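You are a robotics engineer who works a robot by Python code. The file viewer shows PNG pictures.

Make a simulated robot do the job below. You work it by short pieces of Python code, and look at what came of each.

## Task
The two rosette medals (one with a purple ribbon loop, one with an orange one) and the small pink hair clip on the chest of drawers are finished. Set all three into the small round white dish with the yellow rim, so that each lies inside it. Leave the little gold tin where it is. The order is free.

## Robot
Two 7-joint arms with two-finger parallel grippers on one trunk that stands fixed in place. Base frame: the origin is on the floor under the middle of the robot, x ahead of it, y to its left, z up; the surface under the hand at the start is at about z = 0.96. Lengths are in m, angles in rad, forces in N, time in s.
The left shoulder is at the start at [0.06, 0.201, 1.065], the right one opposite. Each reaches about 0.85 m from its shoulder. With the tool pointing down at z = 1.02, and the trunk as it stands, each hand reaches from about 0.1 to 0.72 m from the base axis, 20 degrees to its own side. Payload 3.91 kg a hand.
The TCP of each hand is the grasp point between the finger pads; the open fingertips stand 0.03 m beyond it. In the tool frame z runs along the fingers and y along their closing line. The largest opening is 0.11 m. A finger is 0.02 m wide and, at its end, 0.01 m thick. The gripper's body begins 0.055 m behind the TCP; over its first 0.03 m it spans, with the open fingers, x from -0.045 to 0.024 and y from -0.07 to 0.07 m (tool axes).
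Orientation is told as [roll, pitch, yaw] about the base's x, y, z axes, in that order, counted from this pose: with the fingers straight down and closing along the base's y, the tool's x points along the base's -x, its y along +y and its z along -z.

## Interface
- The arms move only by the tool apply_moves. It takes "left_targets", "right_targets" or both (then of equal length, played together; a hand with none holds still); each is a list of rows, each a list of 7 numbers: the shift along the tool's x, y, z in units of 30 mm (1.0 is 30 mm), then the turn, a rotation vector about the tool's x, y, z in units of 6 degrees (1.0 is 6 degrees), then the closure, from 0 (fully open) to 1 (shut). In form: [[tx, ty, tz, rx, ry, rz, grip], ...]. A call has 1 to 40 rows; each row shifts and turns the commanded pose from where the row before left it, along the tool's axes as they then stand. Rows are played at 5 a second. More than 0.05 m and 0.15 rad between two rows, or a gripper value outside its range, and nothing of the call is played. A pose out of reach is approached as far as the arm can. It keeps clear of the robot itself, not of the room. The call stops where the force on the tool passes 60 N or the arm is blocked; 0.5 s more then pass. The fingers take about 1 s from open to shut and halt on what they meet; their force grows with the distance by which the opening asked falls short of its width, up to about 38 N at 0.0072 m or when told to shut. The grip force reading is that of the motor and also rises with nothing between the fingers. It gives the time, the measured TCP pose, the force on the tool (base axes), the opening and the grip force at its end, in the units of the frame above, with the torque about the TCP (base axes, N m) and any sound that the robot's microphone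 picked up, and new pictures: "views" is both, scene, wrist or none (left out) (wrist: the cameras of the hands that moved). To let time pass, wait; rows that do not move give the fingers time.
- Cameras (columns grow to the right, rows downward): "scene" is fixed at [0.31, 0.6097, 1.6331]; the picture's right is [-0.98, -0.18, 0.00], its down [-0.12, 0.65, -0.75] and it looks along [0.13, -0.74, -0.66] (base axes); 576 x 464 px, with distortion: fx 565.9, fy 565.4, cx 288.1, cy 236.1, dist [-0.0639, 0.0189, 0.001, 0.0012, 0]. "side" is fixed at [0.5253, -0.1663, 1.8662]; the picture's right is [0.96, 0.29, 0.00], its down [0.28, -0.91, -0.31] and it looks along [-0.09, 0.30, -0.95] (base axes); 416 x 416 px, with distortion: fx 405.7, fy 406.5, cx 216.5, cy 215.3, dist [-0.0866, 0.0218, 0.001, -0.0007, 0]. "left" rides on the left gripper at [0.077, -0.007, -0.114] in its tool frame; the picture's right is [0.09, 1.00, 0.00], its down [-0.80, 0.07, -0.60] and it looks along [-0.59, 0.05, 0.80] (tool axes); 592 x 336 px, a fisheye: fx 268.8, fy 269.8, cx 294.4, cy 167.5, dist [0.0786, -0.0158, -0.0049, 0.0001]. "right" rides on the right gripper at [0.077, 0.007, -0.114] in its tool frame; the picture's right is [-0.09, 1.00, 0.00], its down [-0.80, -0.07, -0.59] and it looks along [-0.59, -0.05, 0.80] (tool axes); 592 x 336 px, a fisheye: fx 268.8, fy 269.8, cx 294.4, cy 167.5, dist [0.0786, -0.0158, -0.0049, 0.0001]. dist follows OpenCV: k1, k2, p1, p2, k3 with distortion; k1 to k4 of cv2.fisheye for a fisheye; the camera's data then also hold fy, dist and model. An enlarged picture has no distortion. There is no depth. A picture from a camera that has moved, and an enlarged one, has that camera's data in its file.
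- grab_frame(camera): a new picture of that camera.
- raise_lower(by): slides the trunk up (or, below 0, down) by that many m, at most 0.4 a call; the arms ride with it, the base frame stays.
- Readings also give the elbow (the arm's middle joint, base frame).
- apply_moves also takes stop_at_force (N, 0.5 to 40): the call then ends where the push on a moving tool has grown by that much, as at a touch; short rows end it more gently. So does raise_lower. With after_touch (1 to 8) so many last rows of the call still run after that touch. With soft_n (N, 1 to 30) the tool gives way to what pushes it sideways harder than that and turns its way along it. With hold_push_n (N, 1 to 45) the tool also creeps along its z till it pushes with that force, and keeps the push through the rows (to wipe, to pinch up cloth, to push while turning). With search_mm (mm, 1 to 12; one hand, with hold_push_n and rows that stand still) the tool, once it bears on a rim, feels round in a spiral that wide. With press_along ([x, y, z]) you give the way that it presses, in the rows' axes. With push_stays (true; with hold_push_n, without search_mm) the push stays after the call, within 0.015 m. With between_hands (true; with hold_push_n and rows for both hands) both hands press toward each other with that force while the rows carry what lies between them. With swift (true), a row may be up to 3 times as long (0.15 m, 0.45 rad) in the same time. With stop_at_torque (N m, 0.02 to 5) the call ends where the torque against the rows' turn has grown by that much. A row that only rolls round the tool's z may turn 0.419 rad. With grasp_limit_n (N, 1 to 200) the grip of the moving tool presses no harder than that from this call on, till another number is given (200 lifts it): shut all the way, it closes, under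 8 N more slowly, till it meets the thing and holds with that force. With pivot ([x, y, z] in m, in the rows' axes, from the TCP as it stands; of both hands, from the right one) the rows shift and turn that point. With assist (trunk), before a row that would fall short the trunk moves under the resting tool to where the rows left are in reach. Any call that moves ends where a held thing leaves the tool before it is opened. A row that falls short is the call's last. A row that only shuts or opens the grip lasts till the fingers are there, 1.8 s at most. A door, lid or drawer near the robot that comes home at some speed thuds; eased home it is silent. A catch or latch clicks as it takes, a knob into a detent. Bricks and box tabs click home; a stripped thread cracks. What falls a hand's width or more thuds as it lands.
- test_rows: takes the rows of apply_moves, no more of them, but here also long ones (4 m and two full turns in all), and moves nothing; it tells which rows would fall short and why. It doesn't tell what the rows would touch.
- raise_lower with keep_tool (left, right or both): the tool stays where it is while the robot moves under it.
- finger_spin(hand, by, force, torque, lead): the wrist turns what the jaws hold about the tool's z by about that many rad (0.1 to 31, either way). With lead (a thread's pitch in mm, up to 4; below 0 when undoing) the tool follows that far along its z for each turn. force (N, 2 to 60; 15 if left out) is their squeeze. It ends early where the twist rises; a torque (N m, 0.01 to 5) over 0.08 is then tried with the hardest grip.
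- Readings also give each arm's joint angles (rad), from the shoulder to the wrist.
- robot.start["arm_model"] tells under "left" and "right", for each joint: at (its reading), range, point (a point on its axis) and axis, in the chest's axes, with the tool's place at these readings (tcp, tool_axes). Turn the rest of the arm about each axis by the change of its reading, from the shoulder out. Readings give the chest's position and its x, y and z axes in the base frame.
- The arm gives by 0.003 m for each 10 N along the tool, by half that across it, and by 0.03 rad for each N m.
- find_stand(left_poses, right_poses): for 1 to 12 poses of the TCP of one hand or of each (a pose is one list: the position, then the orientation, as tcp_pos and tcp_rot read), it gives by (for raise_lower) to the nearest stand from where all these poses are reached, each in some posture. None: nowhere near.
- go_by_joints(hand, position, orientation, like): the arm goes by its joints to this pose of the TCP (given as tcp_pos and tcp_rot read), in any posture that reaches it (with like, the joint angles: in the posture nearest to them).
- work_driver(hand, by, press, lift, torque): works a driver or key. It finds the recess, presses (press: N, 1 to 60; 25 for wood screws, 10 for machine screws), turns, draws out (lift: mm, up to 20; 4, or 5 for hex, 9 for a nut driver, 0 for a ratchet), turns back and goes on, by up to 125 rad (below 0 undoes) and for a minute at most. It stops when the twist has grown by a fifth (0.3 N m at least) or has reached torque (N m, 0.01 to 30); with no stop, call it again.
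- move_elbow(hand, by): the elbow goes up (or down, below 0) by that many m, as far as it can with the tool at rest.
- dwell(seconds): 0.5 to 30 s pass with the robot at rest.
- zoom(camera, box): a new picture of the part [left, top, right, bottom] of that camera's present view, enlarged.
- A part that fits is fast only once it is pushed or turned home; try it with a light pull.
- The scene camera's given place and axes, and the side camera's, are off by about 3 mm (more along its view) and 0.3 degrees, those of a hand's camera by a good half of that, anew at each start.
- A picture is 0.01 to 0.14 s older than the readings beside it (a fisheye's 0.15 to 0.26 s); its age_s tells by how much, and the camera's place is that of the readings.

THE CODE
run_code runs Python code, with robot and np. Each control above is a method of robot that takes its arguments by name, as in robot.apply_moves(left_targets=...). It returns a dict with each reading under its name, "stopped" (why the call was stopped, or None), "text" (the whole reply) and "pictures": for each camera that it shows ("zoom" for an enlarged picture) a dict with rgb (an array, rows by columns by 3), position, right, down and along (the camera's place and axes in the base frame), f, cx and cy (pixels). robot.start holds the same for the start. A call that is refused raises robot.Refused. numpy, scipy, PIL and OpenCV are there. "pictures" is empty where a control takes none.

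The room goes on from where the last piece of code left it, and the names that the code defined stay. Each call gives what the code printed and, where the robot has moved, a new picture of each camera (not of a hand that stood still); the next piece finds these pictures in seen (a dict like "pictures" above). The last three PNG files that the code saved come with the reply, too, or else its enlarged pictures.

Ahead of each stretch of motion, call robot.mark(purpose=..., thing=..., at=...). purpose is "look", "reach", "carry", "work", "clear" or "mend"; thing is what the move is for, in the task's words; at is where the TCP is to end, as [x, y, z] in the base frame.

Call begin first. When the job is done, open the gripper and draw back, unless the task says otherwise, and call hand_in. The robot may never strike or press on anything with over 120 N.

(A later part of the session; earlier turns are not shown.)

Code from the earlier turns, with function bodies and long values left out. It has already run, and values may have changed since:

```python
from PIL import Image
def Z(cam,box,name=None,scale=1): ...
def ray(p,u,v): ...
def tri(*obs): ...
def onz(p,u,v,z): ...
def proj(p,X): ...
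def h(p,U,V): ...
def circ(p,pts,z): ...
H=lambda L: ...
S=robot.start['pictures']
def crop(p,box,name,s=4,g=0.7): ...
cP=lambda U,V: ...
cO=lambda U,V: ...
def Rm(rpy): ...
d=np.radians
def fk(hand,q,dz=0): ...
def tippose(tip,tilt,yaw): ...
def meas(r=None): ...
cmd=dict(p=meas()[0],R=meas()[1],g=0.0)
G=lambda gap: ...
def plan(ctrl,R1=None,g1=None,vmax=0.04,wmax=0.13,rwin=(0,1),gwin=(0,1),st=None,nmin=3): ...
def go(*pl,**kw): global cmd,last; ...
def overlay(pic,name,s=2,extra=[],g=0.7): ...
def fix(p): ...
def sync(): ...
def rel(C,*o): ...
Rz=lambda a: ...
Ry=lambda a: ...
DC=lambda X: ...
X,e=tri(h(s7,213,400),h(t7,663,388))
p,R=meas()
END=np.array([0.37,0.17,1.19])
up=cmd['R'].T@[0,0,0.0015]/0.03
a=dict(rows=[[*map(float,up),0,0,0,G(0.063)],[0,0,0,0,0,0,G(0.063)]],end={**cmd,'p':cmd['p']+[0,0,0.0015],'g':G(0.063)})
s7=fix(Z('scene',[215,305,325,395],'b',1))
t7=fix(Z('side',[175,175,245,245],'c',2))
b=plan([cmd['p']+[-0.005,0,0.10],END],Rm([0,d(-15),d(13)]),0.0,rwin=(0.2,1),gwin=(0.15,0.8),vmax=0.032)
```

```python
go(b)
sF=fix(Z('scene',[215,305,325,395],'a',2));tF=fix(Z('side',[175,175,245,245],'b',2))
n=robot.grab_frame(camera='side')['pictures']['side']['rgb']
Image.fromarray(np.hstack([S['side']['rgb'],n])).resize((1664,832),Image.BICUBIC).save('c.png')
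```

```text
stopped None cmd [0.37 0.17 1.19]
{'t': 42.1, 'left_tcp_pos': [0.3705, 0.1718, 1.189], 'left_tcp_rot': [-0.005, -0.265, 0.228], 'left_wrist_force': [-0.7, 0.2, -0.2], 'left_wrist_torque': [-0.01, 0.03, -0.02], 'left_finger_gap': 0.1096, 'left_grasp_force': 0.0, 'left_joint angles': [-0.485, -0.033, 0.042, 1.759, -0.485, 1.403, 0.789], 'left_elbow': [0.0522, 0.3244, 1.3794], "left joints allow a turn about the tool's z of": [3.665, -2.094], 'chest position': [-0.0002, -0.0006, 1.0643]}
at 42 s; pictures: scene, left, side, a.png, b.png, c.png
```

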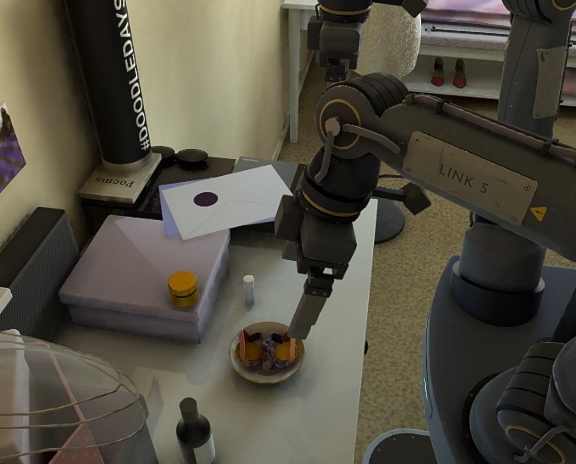

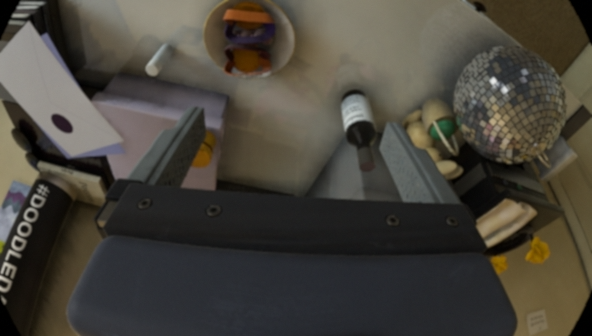

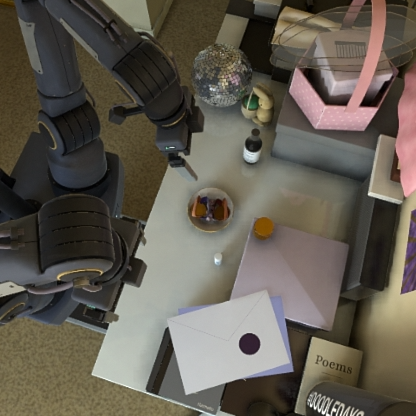

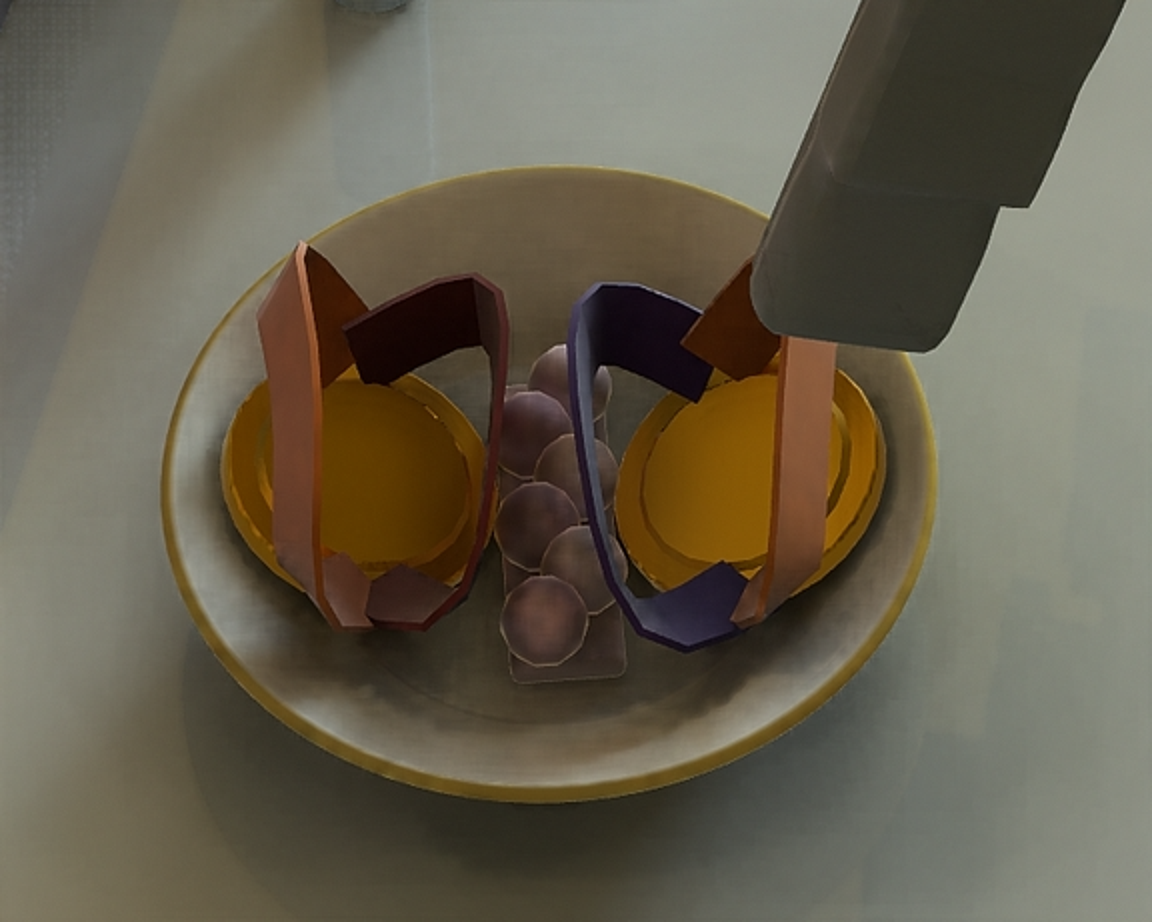

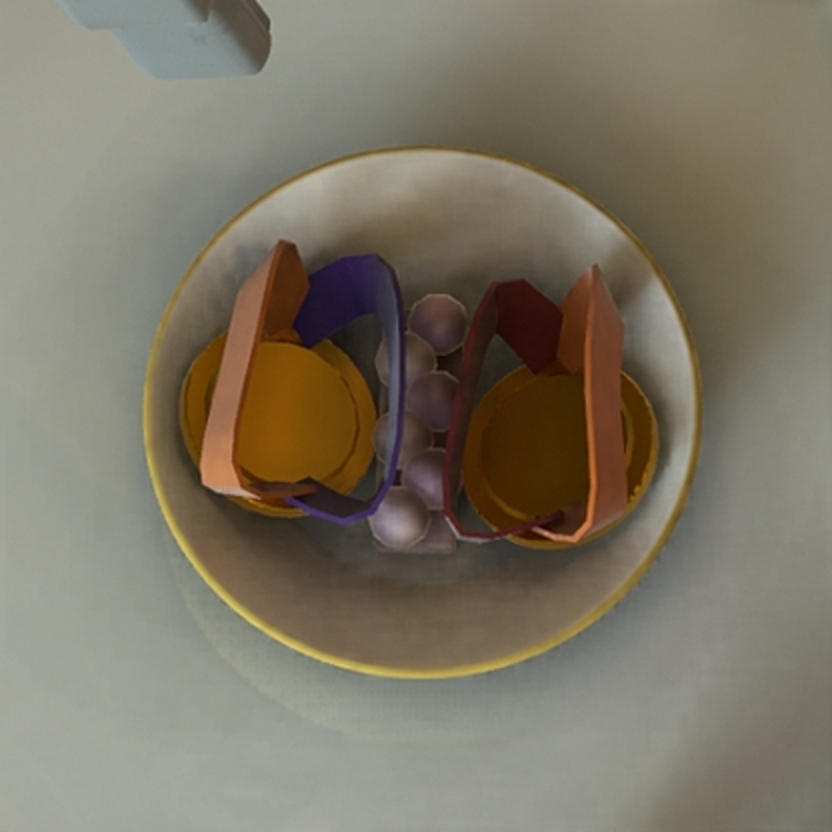

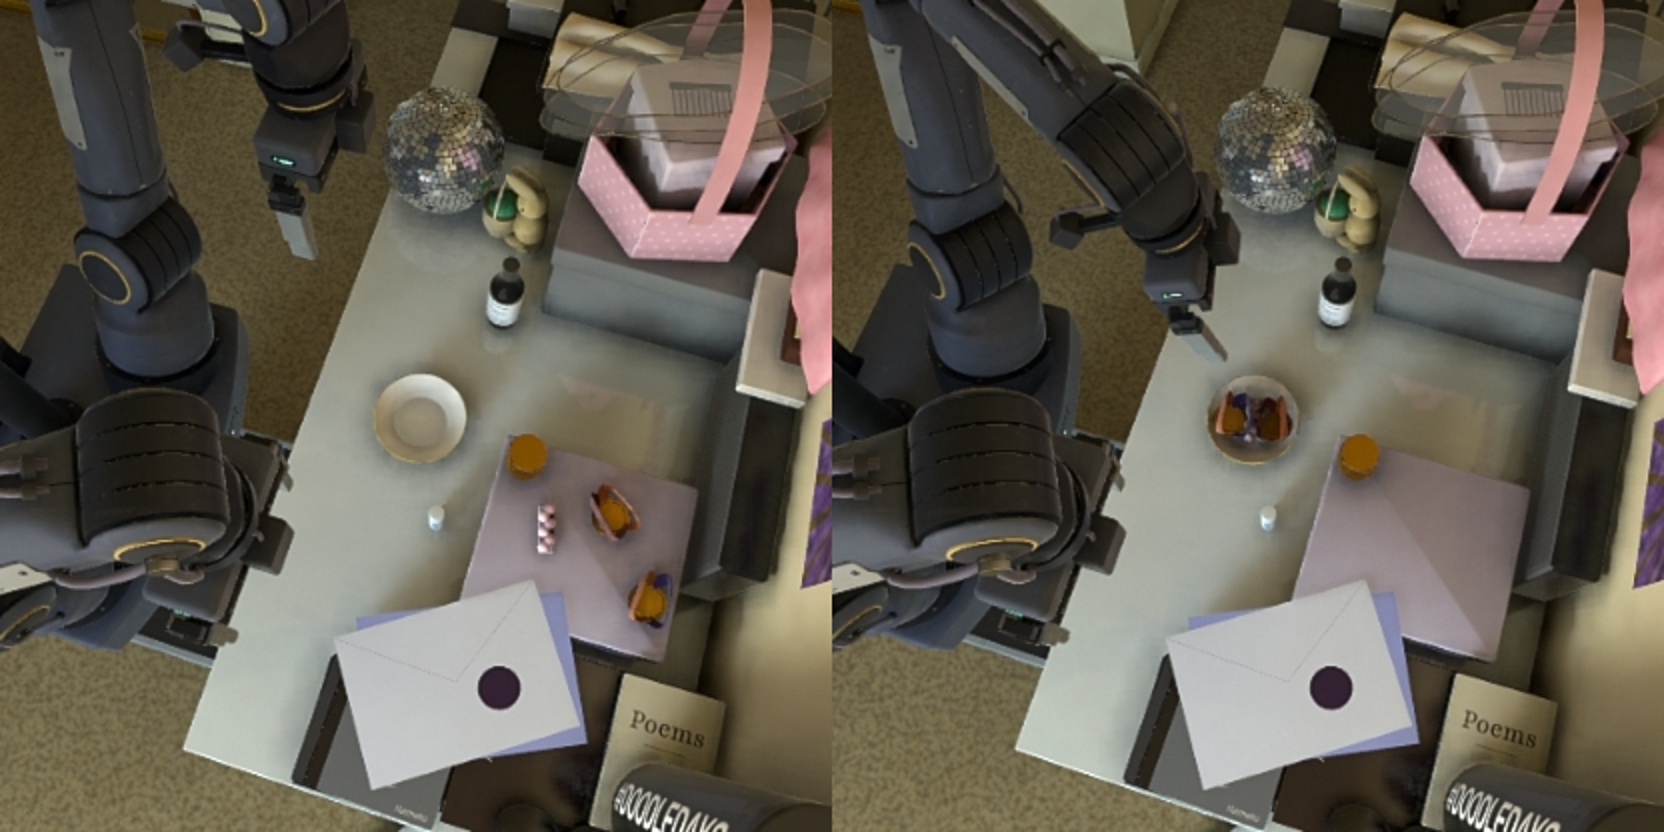

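Request:
hand_in()

```text
Handed in.
```

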